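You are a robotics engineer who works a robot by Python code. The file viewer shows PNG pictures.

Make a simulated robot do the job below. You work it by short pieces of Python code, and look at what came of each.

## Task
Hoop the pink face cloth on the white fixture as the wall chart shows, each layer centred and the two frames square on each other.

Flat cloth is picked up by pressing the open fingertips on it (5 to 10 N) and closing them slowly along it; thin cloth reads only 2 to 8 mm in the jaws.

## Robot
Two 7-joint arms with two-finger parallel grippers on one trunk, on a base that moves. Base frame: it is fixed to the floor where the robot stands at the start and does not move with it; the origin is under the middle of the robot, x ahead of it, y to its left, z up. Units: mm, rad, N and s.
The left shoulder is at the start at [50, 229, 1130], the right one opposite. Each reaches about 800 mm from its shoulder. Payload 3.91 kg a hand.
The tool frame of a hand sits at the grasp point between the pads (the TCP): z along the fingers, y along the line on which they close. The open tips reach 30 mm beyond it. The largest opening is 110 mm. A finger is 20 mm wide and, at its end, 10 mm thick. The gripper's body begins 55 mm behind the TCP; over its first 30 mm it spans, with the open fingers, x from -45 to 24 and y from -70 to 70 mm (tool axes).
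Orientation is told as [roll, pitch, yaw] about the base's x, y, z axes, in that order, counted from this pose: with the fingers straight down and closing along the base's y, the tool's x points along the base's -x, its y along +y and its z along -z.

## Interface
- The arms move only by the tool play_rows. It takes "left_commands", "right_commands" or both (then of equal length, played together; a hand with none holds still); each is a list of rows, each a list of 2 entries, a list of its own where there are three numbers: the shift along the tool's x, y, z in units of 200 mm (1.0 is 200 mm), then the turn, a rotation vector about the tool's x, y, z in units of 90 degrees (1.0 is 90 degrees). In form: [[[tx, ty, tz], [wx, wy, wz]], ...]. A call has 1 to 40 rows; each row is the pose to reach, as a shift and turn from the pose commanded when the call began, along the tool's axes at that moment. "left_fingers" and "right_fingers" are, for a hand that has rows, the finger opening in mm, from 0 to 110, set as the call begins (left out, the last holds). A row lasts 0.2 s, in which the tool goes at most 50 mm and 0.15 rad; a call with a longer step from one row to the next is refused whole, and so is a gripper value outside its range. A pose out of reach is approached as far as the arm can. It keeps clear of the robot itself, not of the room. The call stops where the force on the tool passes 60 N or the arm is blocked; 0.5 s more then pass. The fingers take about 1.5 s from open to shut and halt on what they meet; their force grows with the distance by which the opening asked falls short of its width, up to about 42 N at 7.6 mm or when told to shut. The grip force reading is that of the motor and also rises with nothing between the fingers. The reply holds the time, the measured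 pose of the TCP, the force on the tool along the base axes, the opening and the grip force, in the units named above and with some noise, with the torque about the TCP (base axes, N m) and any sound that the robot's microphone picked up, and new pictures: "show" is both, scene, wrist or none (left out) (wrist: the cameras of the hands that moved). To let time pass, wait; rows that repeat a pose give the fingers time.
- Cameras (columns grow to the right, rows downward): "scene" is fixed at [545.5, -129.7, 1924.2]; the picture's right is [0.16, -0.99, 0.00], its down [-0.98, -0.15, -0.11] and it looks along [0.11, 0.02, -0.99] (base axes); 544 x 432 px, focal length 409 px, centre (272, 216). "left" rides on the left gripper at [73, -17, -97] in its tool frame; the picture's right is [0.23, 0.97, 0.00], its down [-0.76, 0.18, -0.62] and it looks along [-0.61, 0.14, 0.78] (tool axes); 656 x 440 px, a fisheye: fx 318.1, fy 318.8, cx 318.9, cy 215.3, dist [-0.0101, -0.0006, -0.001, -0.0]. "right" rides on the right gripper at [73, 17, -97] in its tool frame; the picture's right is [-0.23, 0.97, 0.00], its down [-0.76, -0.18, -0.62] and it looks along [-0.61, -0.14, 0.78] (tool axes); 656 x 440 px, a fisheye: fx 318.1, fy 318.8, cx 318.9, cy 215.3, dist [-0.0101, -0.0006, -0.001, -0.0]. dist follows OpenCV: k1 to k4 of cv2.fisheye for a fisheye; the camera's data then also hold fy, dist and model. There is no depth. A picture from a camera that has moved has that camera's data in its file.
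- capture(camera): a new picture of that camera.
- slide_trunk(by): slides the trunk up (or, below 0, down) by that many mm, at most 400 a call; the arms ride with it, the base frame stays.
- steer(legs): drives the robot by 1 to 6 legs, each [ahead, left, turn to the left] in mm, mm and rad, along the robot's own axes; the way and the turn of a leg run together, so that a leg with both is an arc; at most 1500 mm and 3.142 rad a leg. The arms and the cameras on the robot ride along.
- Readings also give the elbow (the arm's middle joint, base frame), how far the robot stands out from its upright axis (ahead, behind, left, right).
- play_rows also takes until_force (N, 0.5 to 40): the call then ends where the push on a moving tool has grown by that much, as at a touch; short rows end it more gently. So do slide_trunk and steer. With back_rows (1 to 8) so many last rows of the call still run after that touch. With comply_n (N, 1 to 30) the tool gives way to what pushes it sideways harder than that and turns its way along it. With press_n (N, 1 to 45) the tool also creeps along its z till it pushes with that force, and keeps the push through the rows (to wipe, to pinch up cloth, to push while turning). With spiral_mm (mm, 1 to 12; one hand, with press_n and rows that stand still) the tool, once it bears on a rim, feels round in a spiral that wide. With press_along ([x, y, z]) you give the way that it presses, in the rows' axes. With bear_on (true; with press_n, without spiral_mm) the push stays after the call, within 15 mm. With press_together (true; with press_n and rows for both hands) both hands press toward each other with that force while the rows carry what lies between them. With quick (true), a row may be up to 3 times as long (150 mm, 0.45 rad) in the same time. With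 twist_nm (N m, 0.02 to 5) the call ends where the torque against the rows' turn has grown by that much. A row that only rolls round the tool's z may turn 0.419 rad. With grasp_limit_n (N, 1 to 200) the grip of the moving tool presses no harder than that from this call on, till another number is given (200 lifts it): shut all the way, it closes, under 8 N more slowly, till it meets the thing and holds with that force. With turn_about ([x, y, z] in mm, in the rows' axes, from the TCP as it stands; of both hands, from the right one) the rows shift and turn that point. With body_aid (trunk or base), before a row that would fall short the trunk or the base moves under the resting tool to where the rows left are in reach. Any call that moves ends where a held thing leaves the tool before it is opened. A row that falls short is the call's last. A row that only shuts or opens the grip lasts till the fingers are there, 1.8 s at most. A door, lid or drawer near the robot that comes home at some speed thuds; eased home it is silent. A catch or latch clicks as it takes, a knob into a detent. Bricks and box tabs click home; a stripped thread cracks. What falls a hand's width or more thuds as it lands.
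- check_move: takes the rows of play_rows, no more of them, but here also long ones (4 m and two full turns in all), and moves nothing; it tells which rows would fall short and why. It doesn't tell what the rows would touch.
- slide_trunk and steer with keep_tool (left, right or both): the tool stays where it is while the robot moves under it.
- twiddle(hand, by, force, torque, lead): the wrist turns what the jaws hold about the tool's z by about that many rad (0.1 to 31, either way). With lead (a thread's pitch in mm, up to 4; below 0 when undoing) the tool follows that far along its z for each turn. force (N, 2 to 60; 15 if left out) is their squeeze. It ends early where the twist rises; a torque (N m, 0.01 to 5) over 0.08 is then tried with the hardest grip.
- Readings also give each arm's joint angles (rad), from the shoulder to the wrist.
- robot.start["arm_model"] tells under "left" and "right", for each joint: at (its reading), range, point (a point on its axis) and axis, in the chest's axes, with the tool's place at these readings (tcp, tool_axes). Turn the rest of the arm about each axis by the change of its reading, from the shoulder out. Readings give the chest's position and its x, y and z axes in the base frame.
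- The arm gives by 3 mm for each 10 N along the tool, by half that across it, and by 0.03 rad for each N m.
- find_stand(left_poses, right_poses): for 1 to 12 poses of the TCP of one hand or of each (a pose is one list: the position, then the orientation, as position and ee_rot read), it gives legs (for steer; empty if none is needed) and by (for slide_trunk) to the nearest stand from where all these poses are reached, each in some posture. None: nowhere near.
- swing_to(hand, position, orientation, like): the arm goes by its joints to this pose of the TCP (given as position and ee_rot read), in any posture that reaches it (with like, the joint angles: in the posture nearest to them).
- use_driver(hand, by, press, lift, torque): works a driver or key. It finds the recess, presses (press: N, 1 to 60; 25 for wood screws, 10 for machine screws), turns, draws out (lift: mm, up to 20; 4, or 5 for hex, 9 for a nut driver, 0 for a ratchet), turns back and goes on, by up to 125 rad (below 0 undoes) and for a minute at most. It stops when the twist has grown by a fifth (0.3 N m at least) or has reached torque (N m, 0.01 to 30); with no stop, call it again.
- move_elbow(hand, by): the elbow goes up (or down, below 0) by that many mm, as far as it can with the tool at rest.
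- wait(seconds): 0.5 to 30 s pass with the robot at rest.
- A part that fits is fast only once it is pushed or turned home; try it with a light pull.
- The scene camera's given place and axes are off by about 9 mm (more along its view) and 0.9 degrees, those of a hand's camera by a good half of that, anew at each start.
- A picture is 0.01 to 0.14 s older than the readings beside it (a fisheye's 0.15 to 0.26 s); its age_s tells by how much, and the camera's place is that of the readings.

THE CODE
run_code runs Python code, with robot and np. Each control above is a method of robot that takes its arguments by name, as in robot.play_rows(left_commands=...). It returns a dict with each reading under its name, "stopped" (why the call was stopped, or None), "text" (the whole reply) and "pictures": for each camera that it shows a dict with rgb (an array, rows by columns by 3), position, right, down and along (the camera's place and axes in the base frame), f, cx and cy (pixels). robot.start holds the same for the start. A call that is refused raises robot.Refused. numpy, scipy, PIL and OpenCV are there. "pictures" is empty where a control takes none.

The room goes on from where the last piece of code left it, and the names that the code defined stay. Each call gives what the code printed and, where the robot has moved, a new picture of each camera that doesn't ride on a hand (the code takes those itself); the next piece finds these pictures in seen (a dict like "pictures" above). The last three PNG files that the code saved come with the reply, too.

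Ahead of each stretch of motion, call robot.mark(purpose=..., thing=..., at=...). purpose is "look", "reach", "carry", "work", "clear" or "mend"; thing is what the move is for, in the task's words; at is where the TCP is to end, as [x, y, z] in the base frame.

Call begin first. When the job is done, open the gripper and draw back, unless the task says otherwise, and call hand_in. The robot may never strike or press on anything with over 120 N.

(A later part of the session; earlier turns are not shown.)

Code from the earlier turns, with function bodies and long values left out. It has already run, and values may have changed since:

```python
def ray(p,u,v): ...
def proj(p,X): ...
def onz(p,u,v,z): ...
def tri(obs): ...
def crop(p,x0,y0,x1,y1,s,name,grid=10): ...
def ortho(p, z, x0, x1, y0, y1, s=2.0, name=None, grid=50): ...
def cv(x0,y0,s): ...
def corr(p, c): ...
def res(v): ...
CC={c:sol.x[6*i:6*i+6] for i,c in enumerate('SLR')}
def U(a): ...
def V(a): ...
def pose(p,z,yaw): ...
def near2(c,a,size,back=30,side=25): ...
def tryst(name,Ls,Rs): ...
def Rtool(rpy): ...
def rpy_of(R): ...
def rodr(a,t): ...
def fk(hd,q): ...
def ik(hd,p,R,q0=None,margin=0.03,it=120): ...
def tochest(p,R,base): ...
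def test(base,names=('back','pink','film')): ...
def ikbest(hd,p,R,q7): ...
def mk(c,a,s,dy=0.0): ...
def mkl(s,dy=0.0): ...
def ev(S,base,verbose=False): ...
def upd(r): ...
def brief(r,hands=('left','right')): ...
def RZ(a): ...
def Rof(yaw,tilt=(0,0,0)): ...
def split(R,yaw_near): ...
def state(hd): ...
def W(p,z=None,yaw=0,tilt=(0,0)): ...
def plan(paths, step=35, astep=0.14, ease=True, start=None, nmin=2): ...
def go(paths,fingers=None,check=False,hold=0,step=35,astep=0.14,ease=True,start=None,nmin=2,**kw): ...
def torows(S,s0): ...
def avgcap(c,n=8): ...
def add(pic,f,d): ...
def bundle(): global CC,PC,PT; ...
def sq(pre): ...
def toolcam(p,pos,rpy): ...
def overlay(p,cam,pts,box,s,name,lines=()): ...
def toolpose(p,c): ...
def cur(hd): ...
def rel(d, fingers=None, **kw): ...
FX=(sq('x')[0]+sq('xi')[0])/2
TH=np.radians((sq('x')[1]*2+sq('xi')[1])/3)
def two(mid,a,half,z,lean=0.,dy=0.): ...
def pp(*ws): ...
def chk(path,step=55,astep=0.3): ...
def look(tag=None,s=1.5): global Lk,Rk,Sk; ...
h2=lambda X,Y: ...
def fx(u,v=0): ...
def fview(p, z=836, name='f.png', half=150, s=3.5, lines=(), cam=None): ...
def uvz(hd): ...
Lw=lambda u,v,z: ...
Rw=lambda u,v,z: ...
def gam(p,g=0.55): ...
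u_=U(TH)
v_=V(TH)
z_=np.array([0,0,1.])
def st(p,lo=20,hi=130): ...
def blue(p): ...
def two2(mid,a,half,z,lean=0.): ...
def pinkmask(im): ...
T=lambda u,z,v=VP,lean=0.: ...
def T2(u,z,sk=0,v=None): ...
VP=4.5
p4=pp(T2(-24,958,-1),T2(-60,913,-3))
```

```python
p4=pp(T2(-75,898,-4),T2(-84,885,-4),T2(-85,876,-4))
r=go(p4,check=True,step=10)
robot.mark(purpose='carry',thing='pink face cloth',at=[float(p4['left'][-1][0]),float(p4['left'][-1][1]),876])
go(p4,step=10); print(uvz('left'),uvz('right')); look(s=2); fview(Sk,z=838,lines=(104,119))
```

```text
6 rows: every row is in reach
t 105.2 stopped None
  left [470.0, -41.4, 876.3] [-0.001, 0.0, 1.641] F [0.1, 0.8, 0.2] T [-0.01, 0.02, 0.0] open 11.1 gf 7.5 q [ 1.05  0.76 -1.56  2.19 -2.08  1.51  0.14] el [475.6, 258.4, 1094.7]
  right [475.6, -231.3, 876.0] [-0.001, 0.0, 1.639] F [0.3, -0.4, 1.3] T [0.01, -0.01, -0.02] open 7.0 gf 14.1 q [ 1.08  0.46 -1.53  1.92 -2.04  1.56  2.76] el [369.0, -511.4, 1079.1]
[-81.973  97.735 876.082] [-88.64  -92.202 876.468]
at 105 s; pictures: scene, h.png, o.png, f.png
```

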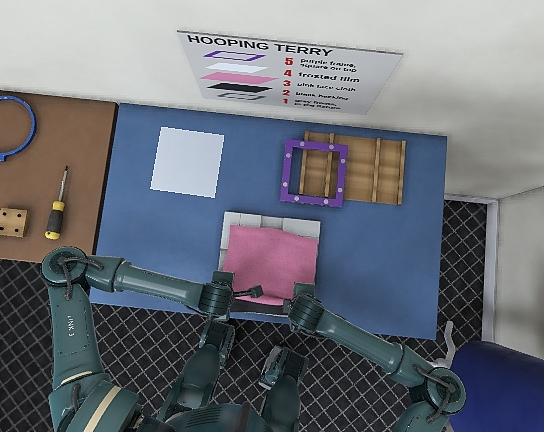

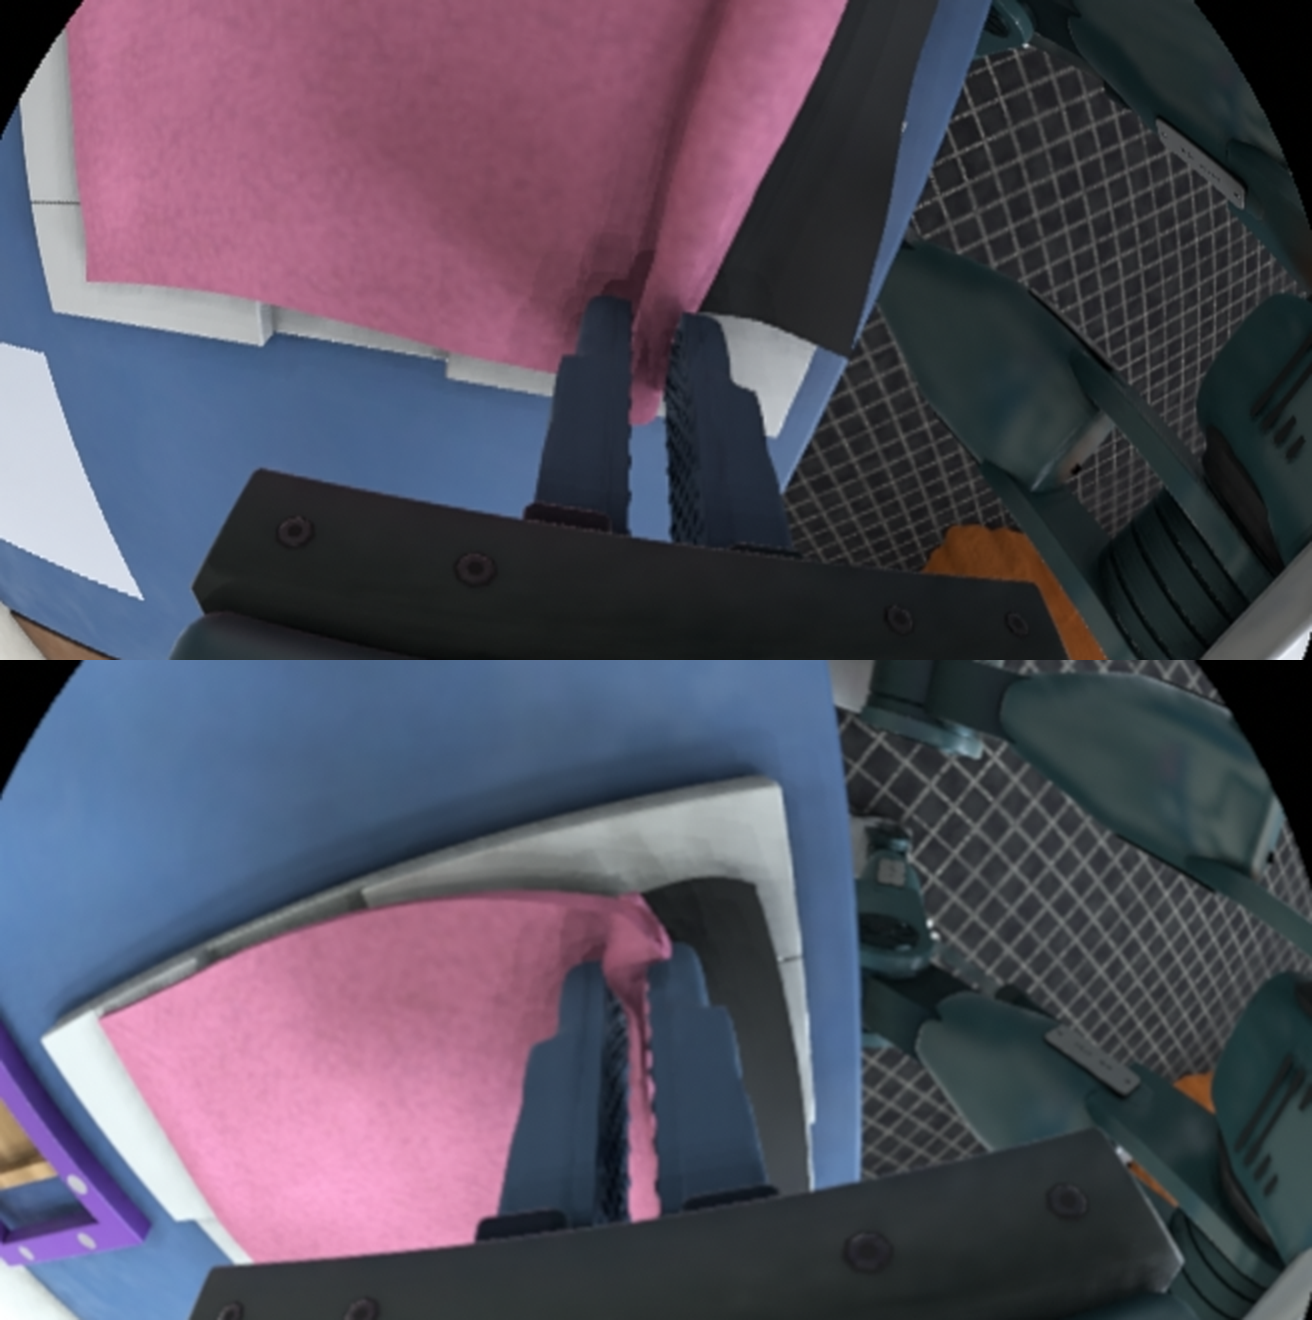

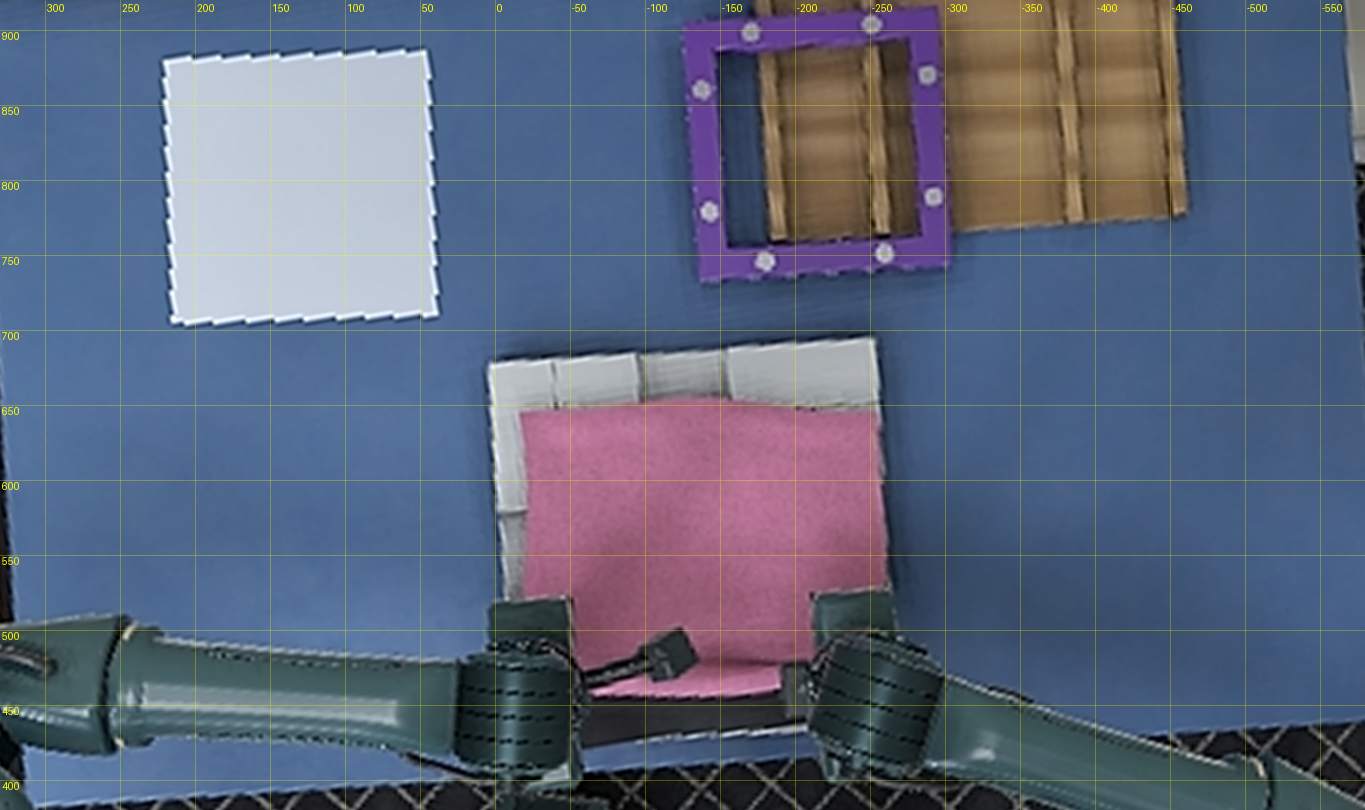

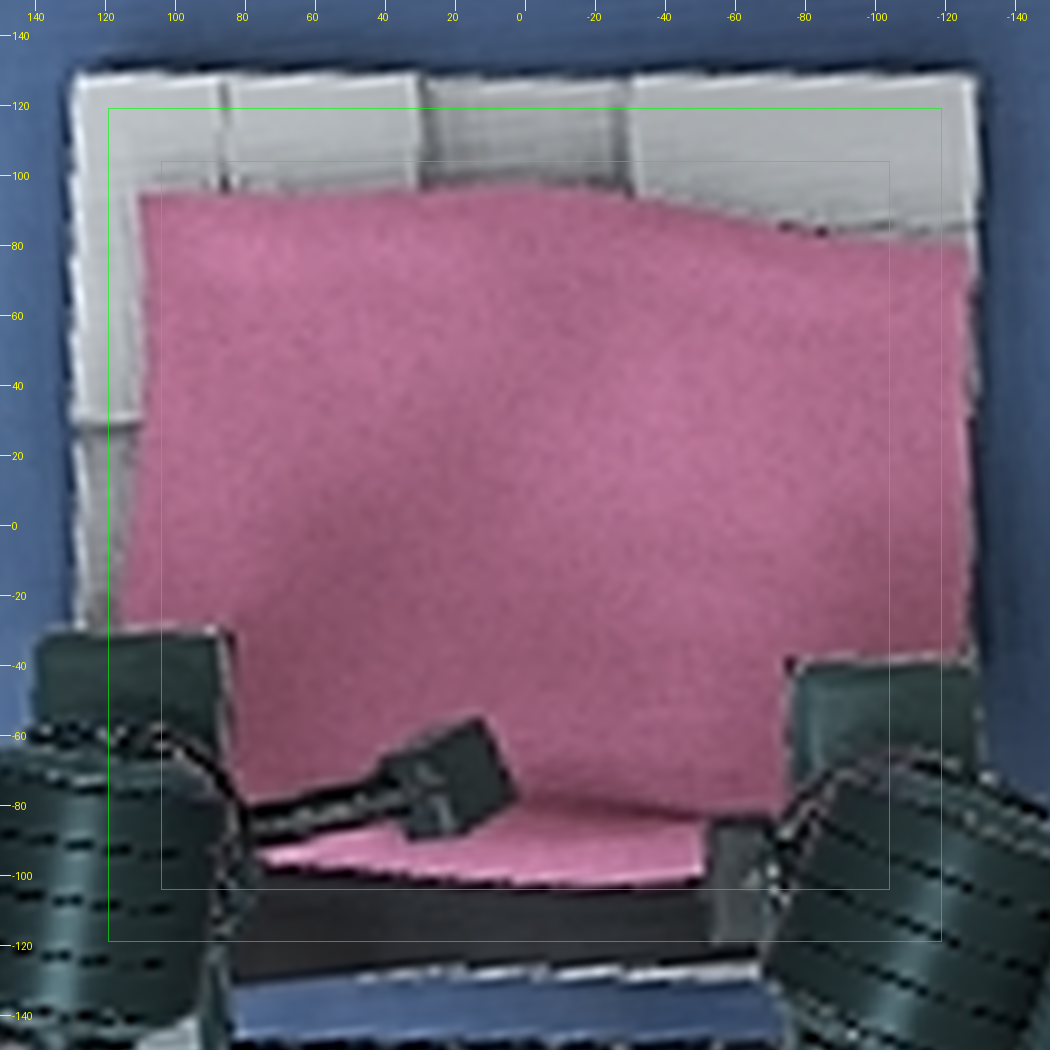

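```python
Lk=avgcap('left',10); Rk=avgcap('right',10)
crop(gam(Lk,0.7),270,60,460,250,6,'a.png'); crop(gam(Rk,0.7),250,70,420,220,7,'b.png')
```

```text
at 105 s; pictures: a.png, b.png
```

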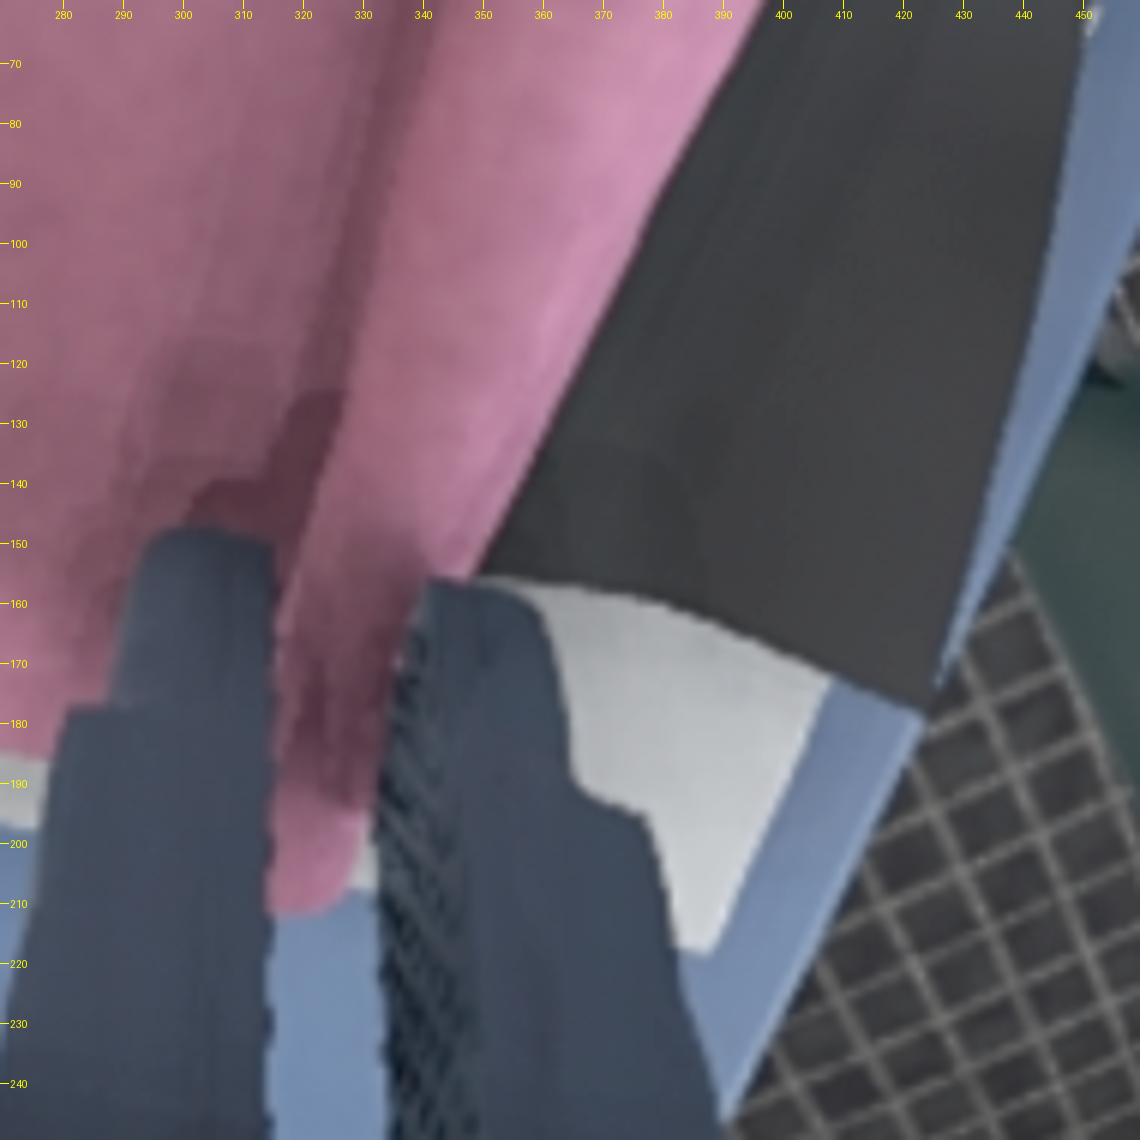

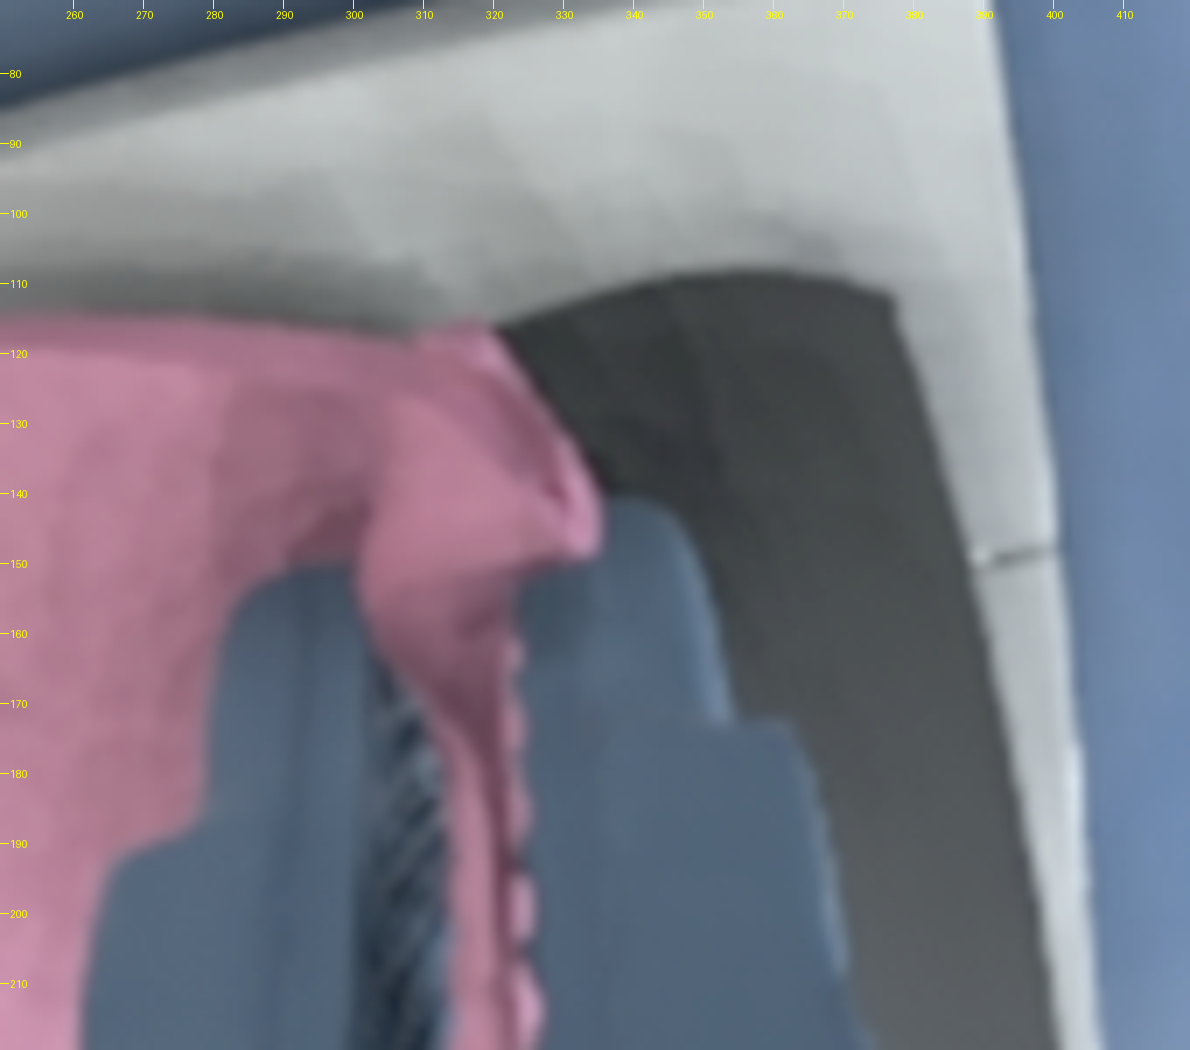

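```python
def fuv(p,c,u,v,z): return (RZ(-TH)@(onz(corr(p,CC[c]),u,v,z)-FX))[:2].round(1)
for uv in [(423,179),(380,160),(350,155)]: print('L',uv,[fuv(Lk,'L',*uv,z) for z in (836,842,850)])
for uv in [(377,112),(355,108),(322,116)]: print('R',uv,[fuv(Rk,'R',*uv,z) for z in (836,842,850)])
a=fview(Lk,z=836,cam=corr(Lk,CC['L']),name='a.png',lines=(104,119)); b=fview(Rk,z=836,cam=corr(Rk,CC['R']),name='b.png',lines=(104,119))
```

```text
L (423, 179) [array([-139.6,   97.6]), array([-136.4,   94.5]), array([-132.2,   90.4])]
L (380, 160) [array([-111.7,   92.4]), array([-109.7,   89.5]), array([-107. ,   85.7])]
L (350, 155) [array([-95.6,  93.4]), array([-94.2,  90.4]), array([-92.4,  86.5])]
R (377, 112) [array([-119.9, -106. ]), array([-119.2, -108.5]), array([-118.2, -111.7])]
R (355, 108) [array([-110.2, -109.9]), array([-109.9, -112.2]), array([-109.5, -115.1])]
R (322, 116) [array([ -94.8, -109.2]), array([ -95.2, -111.5]), array([ -95.7, -114.5])]
at 105 s; pictures: a.png, b.png
```

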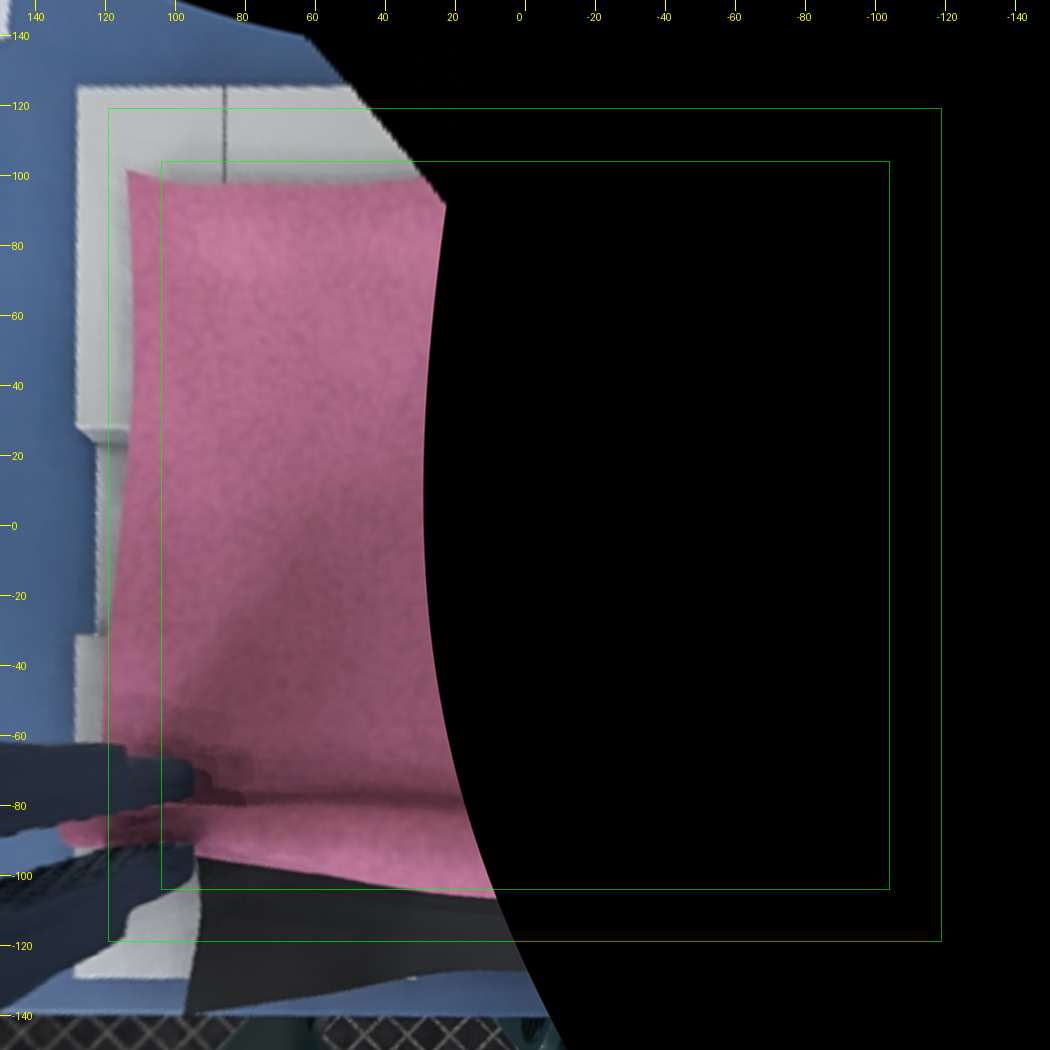

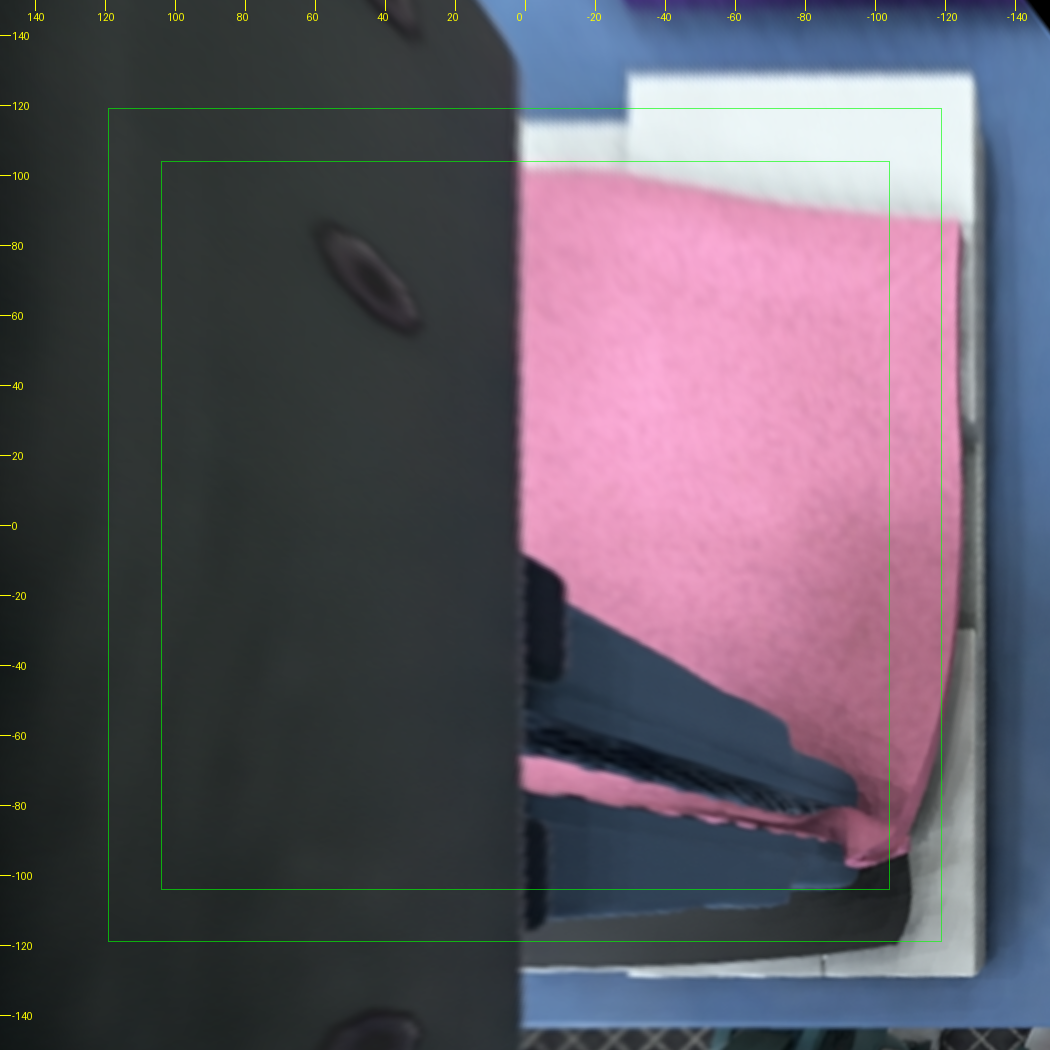

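```python
robot.mark(purpose='work',thing='pink face cloth',at=[483,-40,875])
d=[u_*3+z_*2,u_*8+z_*2+v_*1,u_*13+v_*2]
rel({'left':d,'right':d}); print(uvz('left'),uvz('right')); look(s=2); fview(Sk,z=838,lines=(104,119))
```

```text
t 106.2 stopped None
  left [483.4, -37.7, 877.1] [-0.001, 0.0, 1.641] F [-0.4, -0.3, 0.0] T [0.02, -0.02, 0.02] open 11.1 gf 6.8 q [ 1.06  0.77 -1.55  2.16 -2.06  1.5   0.1 ] el [476.3, 261.8, 1099.2]
  right [487.2, -227.1, 877.6] [-0.001, 0.0, 1.639] F [0.1, 0.0, -0.6] T [0.0, -0.04, -0.01] open 7.0 gf 14.5 q [ 1.09  0.43 -1.52  1.88 -2.03  1.56  2.74] el [371.0, -504.2, 1079.1]
[-68.62   99.528 876.785] [-76.467 -89.475 877.539]
at 106 s; pictures: scene, h.png, o.png, f.png
```

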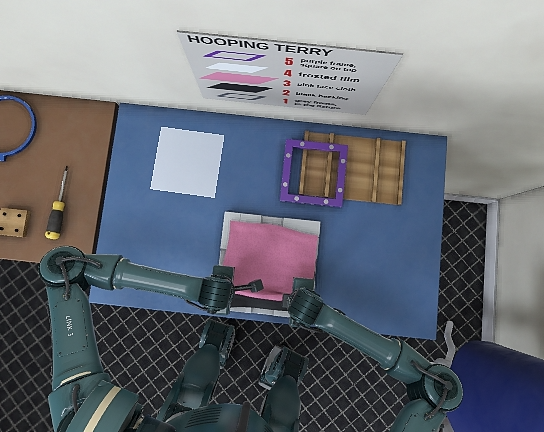

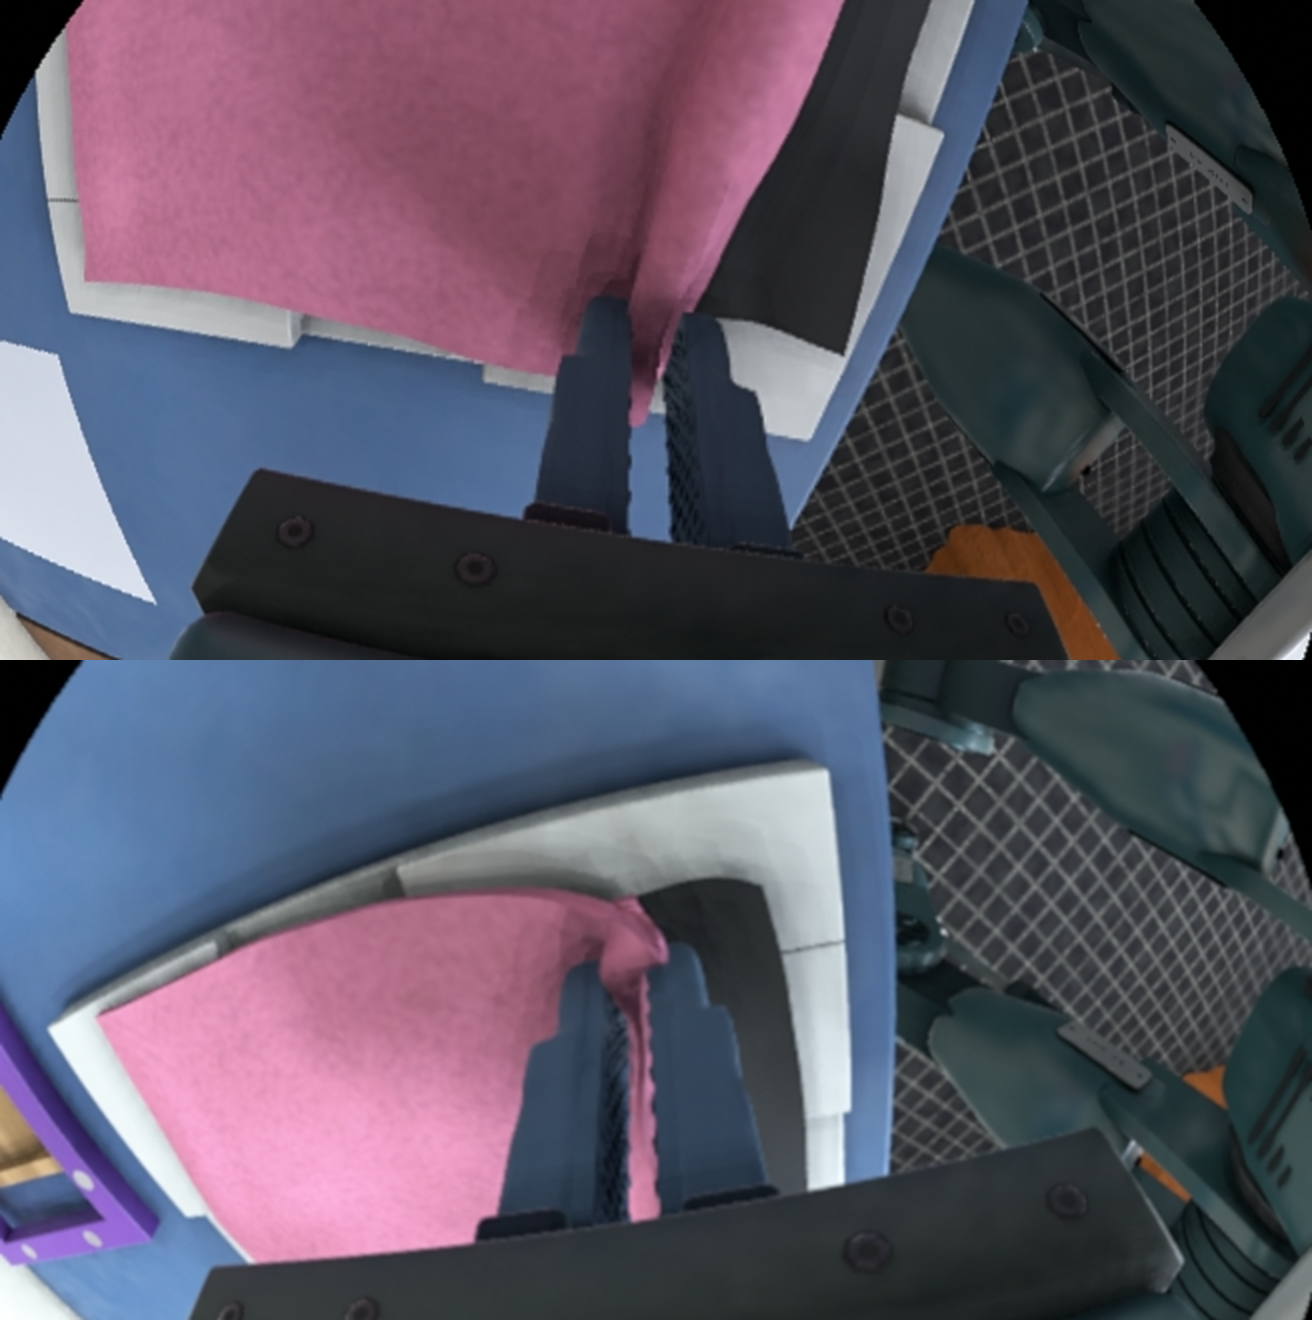

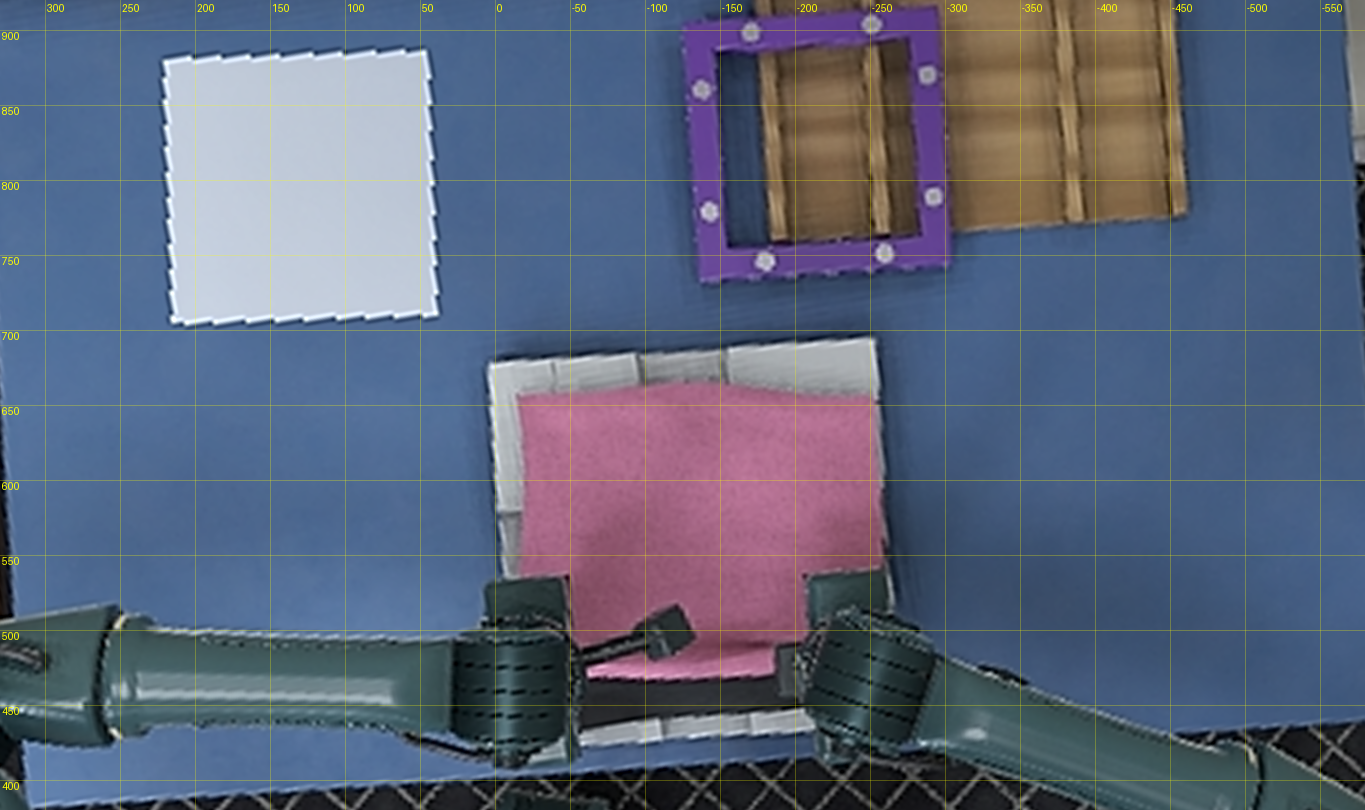

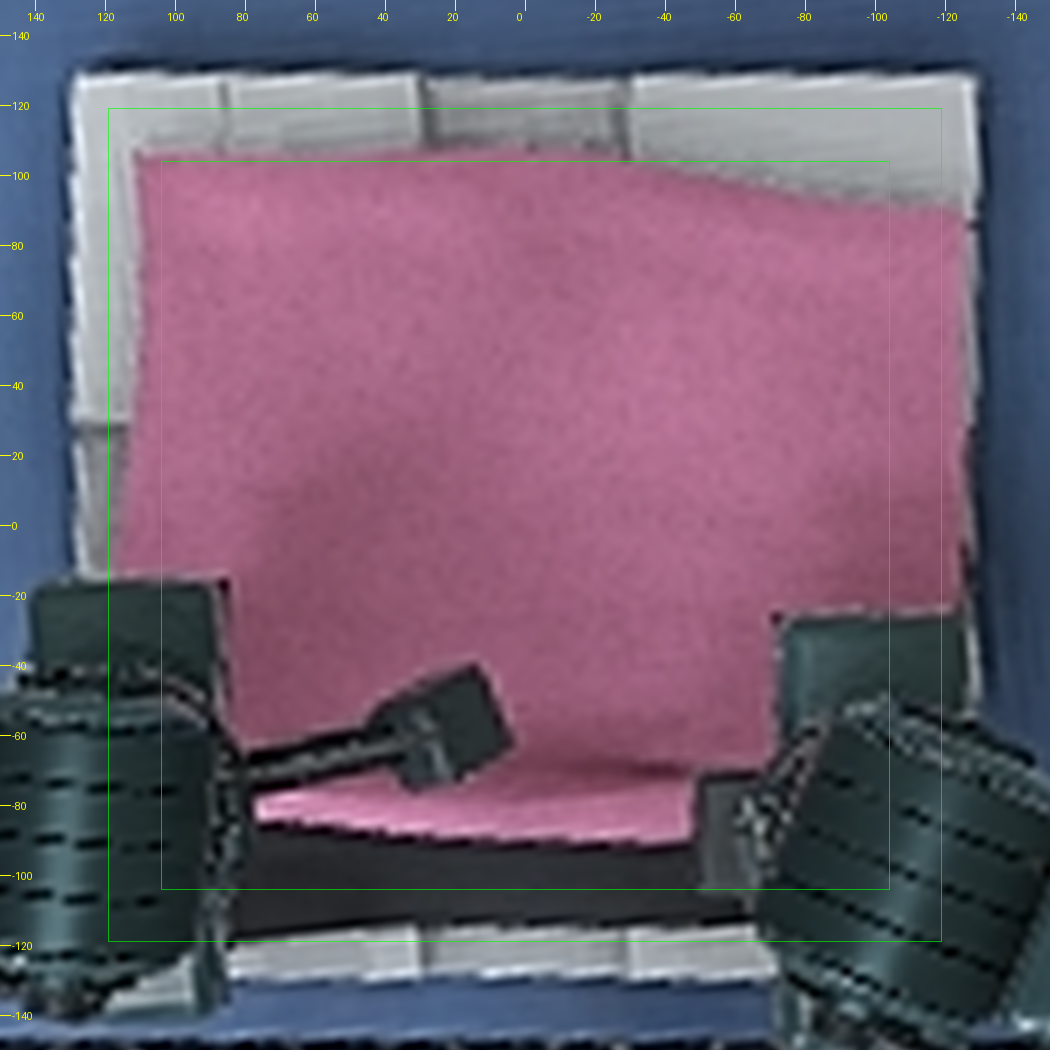

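```python
def TL(ul,ur,vl,vr,ztip,th,yl=0.5):
    out=[]
    for u,v,y in ((ul,vl,TH+yl*np.pi),(ur,vr,TH-1.5*np.pi)):
        out.append(W(fx(u+30*np.sin(th),v),ztip+30*np.cos(th),y,V(TH)[:2]*th))
    return out
ul,ur,vl,vr=-68.6,-76.0,100.5,-89.8
d=np.radians
p5=pp(TL(ul+4,ur+5,vl,vr,861,d(12)),TL(ul+5,ur+6,vl+1,vr+1,861,d(34)),TL(ul+5,ur+6,vl+1,vr+1,850,d(36)))
r=go(p5,check=True,step=8,astep=0.12)
if 'short' not in r['text']:
    robot.mark(purpose='mend',thing='pink face cloth',at=[float(x) for x in p5['left'][-1][:3]])
    go(p5,step=8,astep=0.12); print(uvz('left'),uvz('right')); look(s=2); fview(Sk,z=838,lines=(104,119))
```

```text
8 rows: every row is in reach
t 108.4 stopped None
  left [504.2, -34.7, 873.9] [0.625, 0.0, 1.637] F [0.3, -0.7, 1.2] T [-0.01, 0.04, 0.01] open 10.6 gf 6.7 q [ 1.06  0.69 -1.46  1.65 -1.39  1.61 -0.37] el [485.6, 235.8, 1089.7]
  right [511.2, -226.2, 873.7] [0.621, 0.004, 1.634] F [-0.1, 0.7, 1.5] T [0.0, 0.01, -0.01] open 7.0 gf 14.0 q [ 1.19  0.15 -1.59  1.18 -1.45  1.8   2.38] el [417.7, -428.4, 1095.4]
[-46.841 101.866 873.917] [-52.375 -90.335 873.488]
at 108 s; pictures: scene, h.png, o.png, f.png
```

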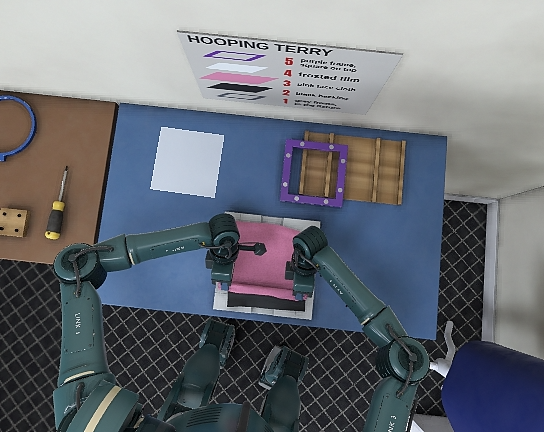

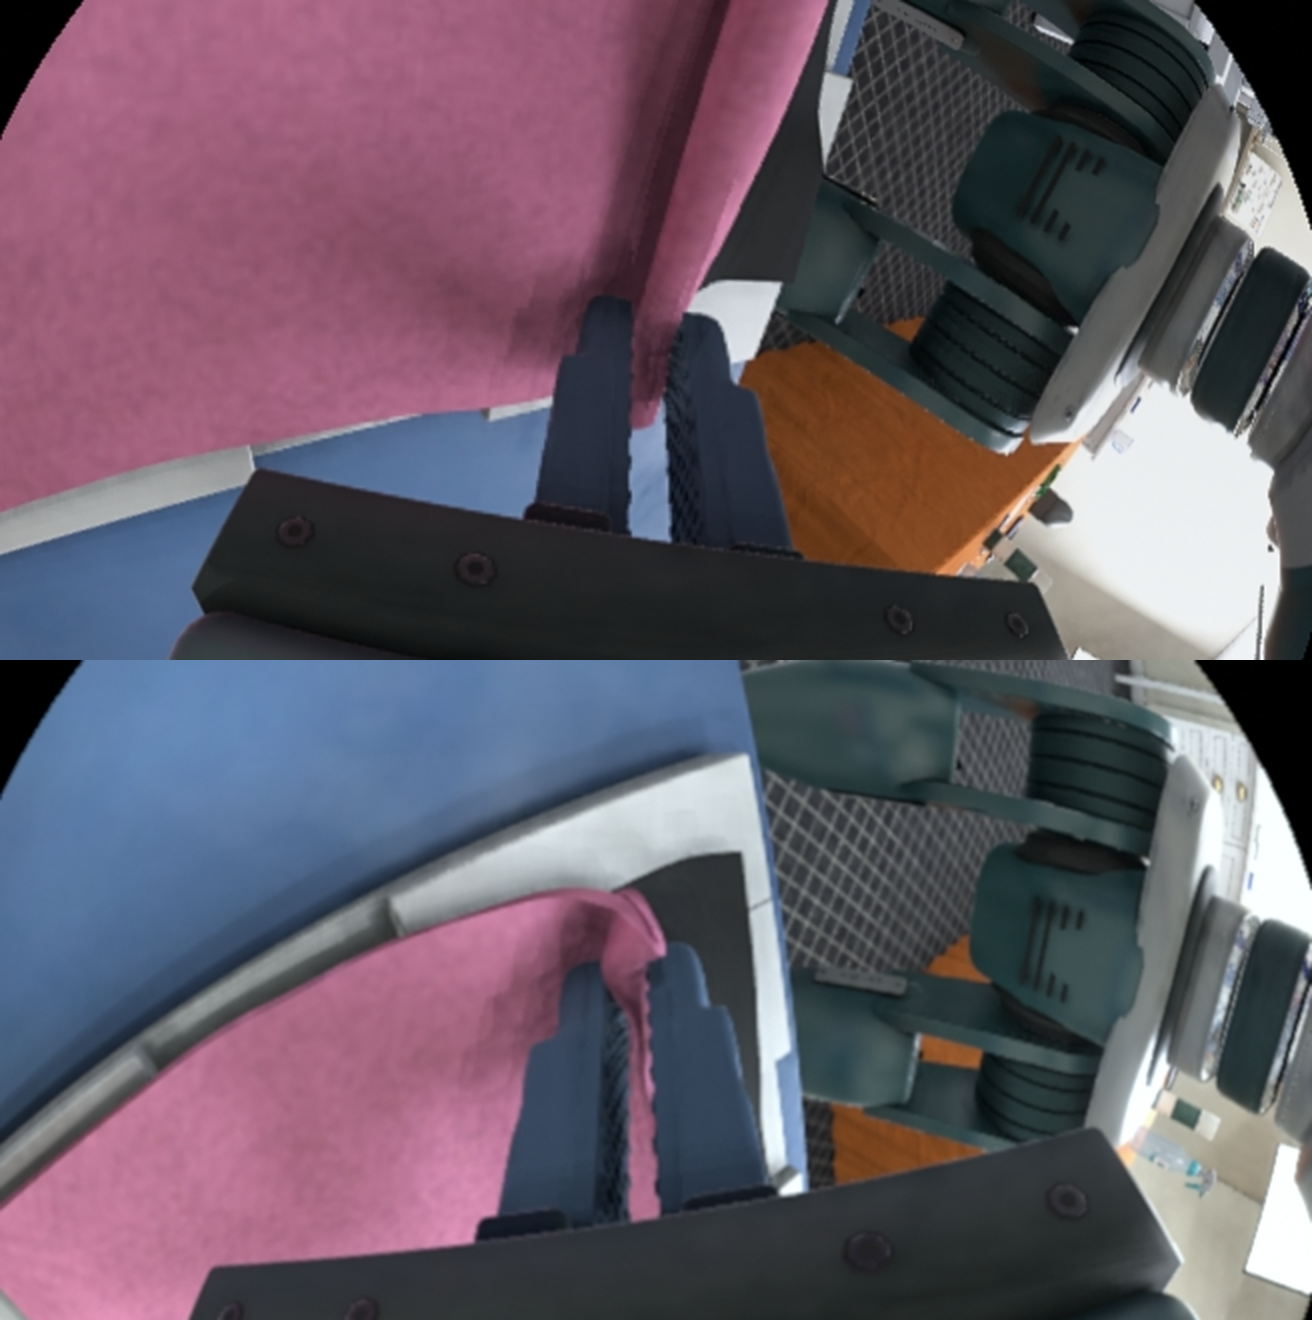

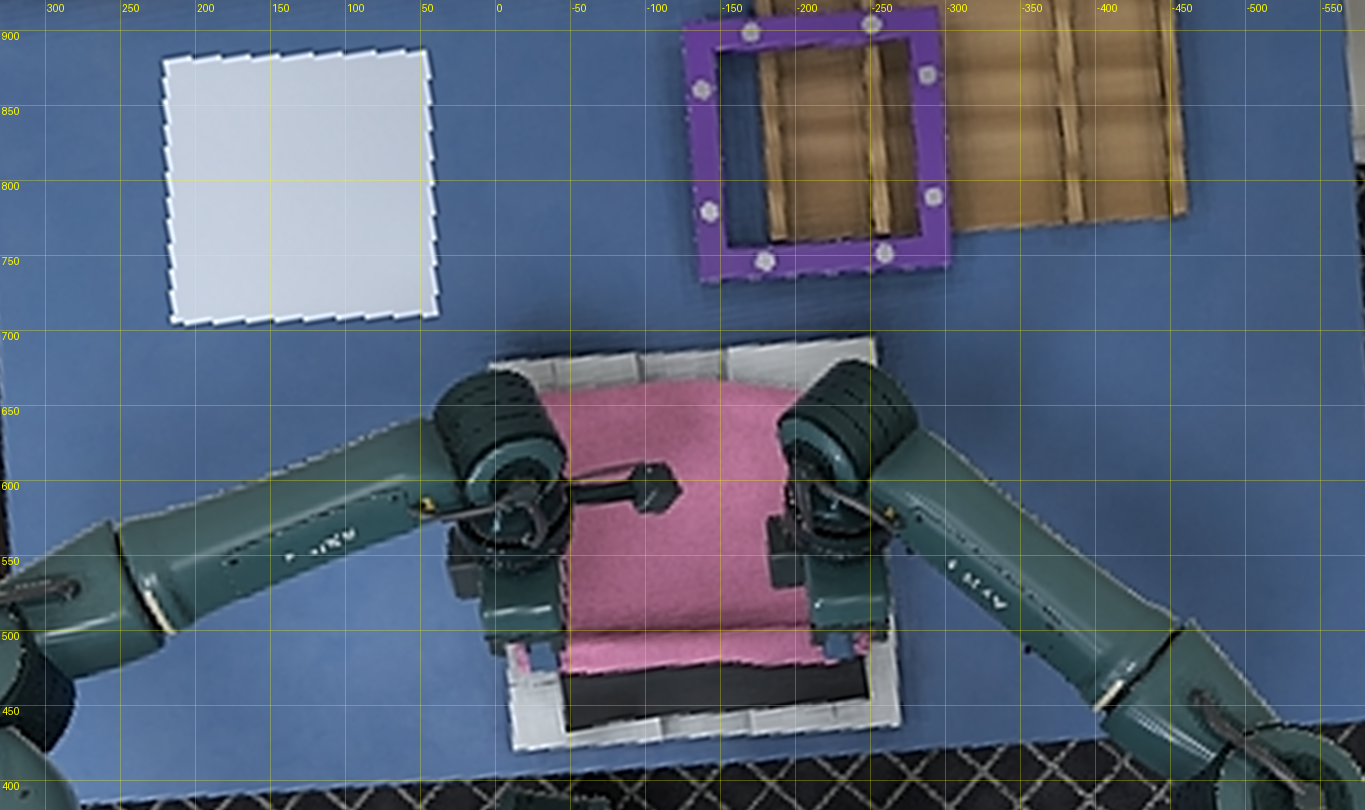

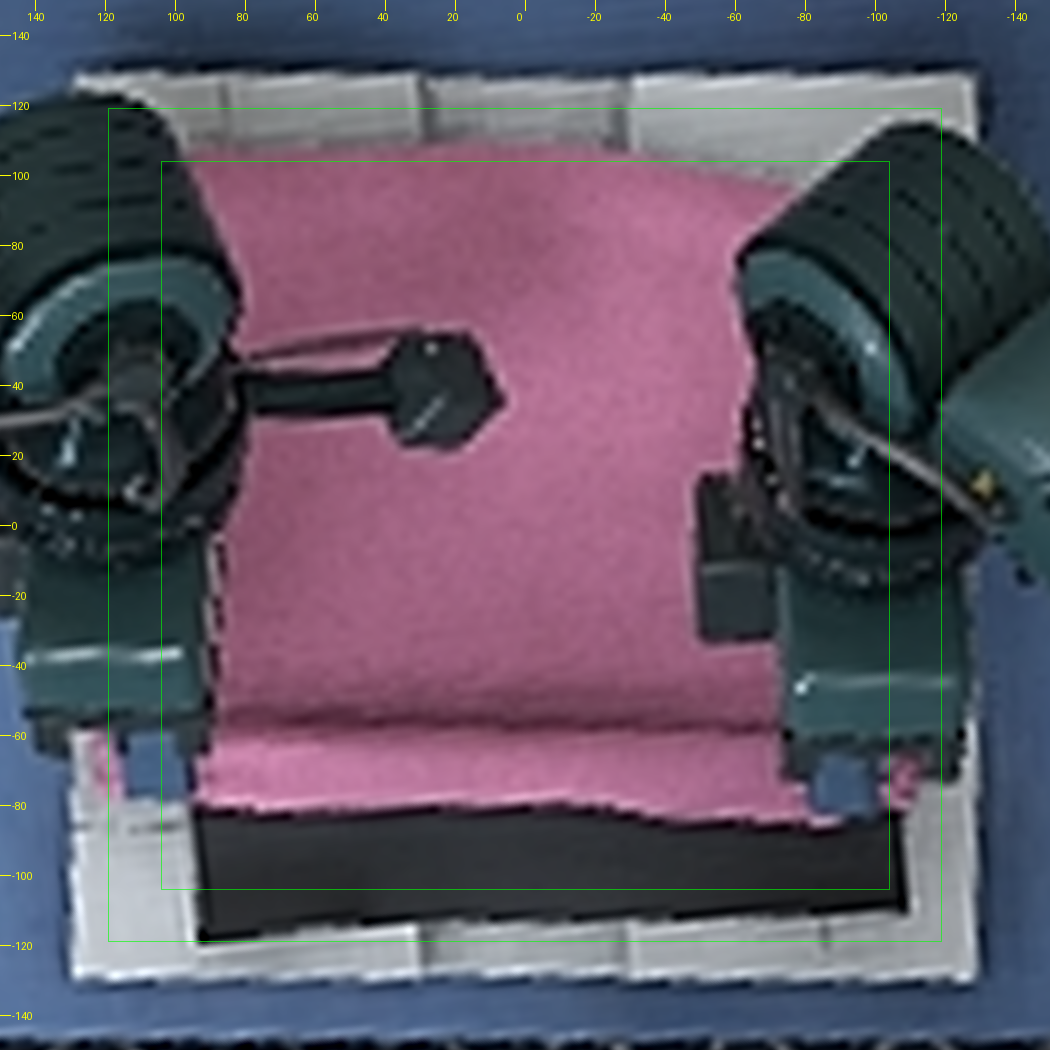

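```python
Lk=avgcap('left',10); Rk=avgcap('right',10); Sk=avgcap('scene',10)
crop(gam(Lk,0.7),270,70,440,230,6,'a.png'); crop(gam(Rk,0.7),260,80,400,200,8,'b.png'); crop(Sk,208,275,322,320,12,'c.png',5)
c=corr(Rk,CC['R'])
for uv in [(316,114),(331,144)]:
    dd=ray(c,*uv); o=c['position']
    print(uv,[np.r_[(RZ(-TH)@(X-FX))[:2],X[2]].round(1).tolist() for X in [o+dd*((vv-(o-FX)@V(TH))/(dd@V(TH))) for vv in (-108,-111,-114)]])
```

```text
(316, 114) [[-81.6, -108.0, 837.8], [-77.4, -111.0, 844.9], [-73.1, -114.0, 852.0]]
(331, 144) [[-65.5, -108.0, 869.8], [-62.2, -111.0, 875.1], [-58.9, -114.0, 880.3]]
at 108 s; pictures: a.png, b.png, c.png
```

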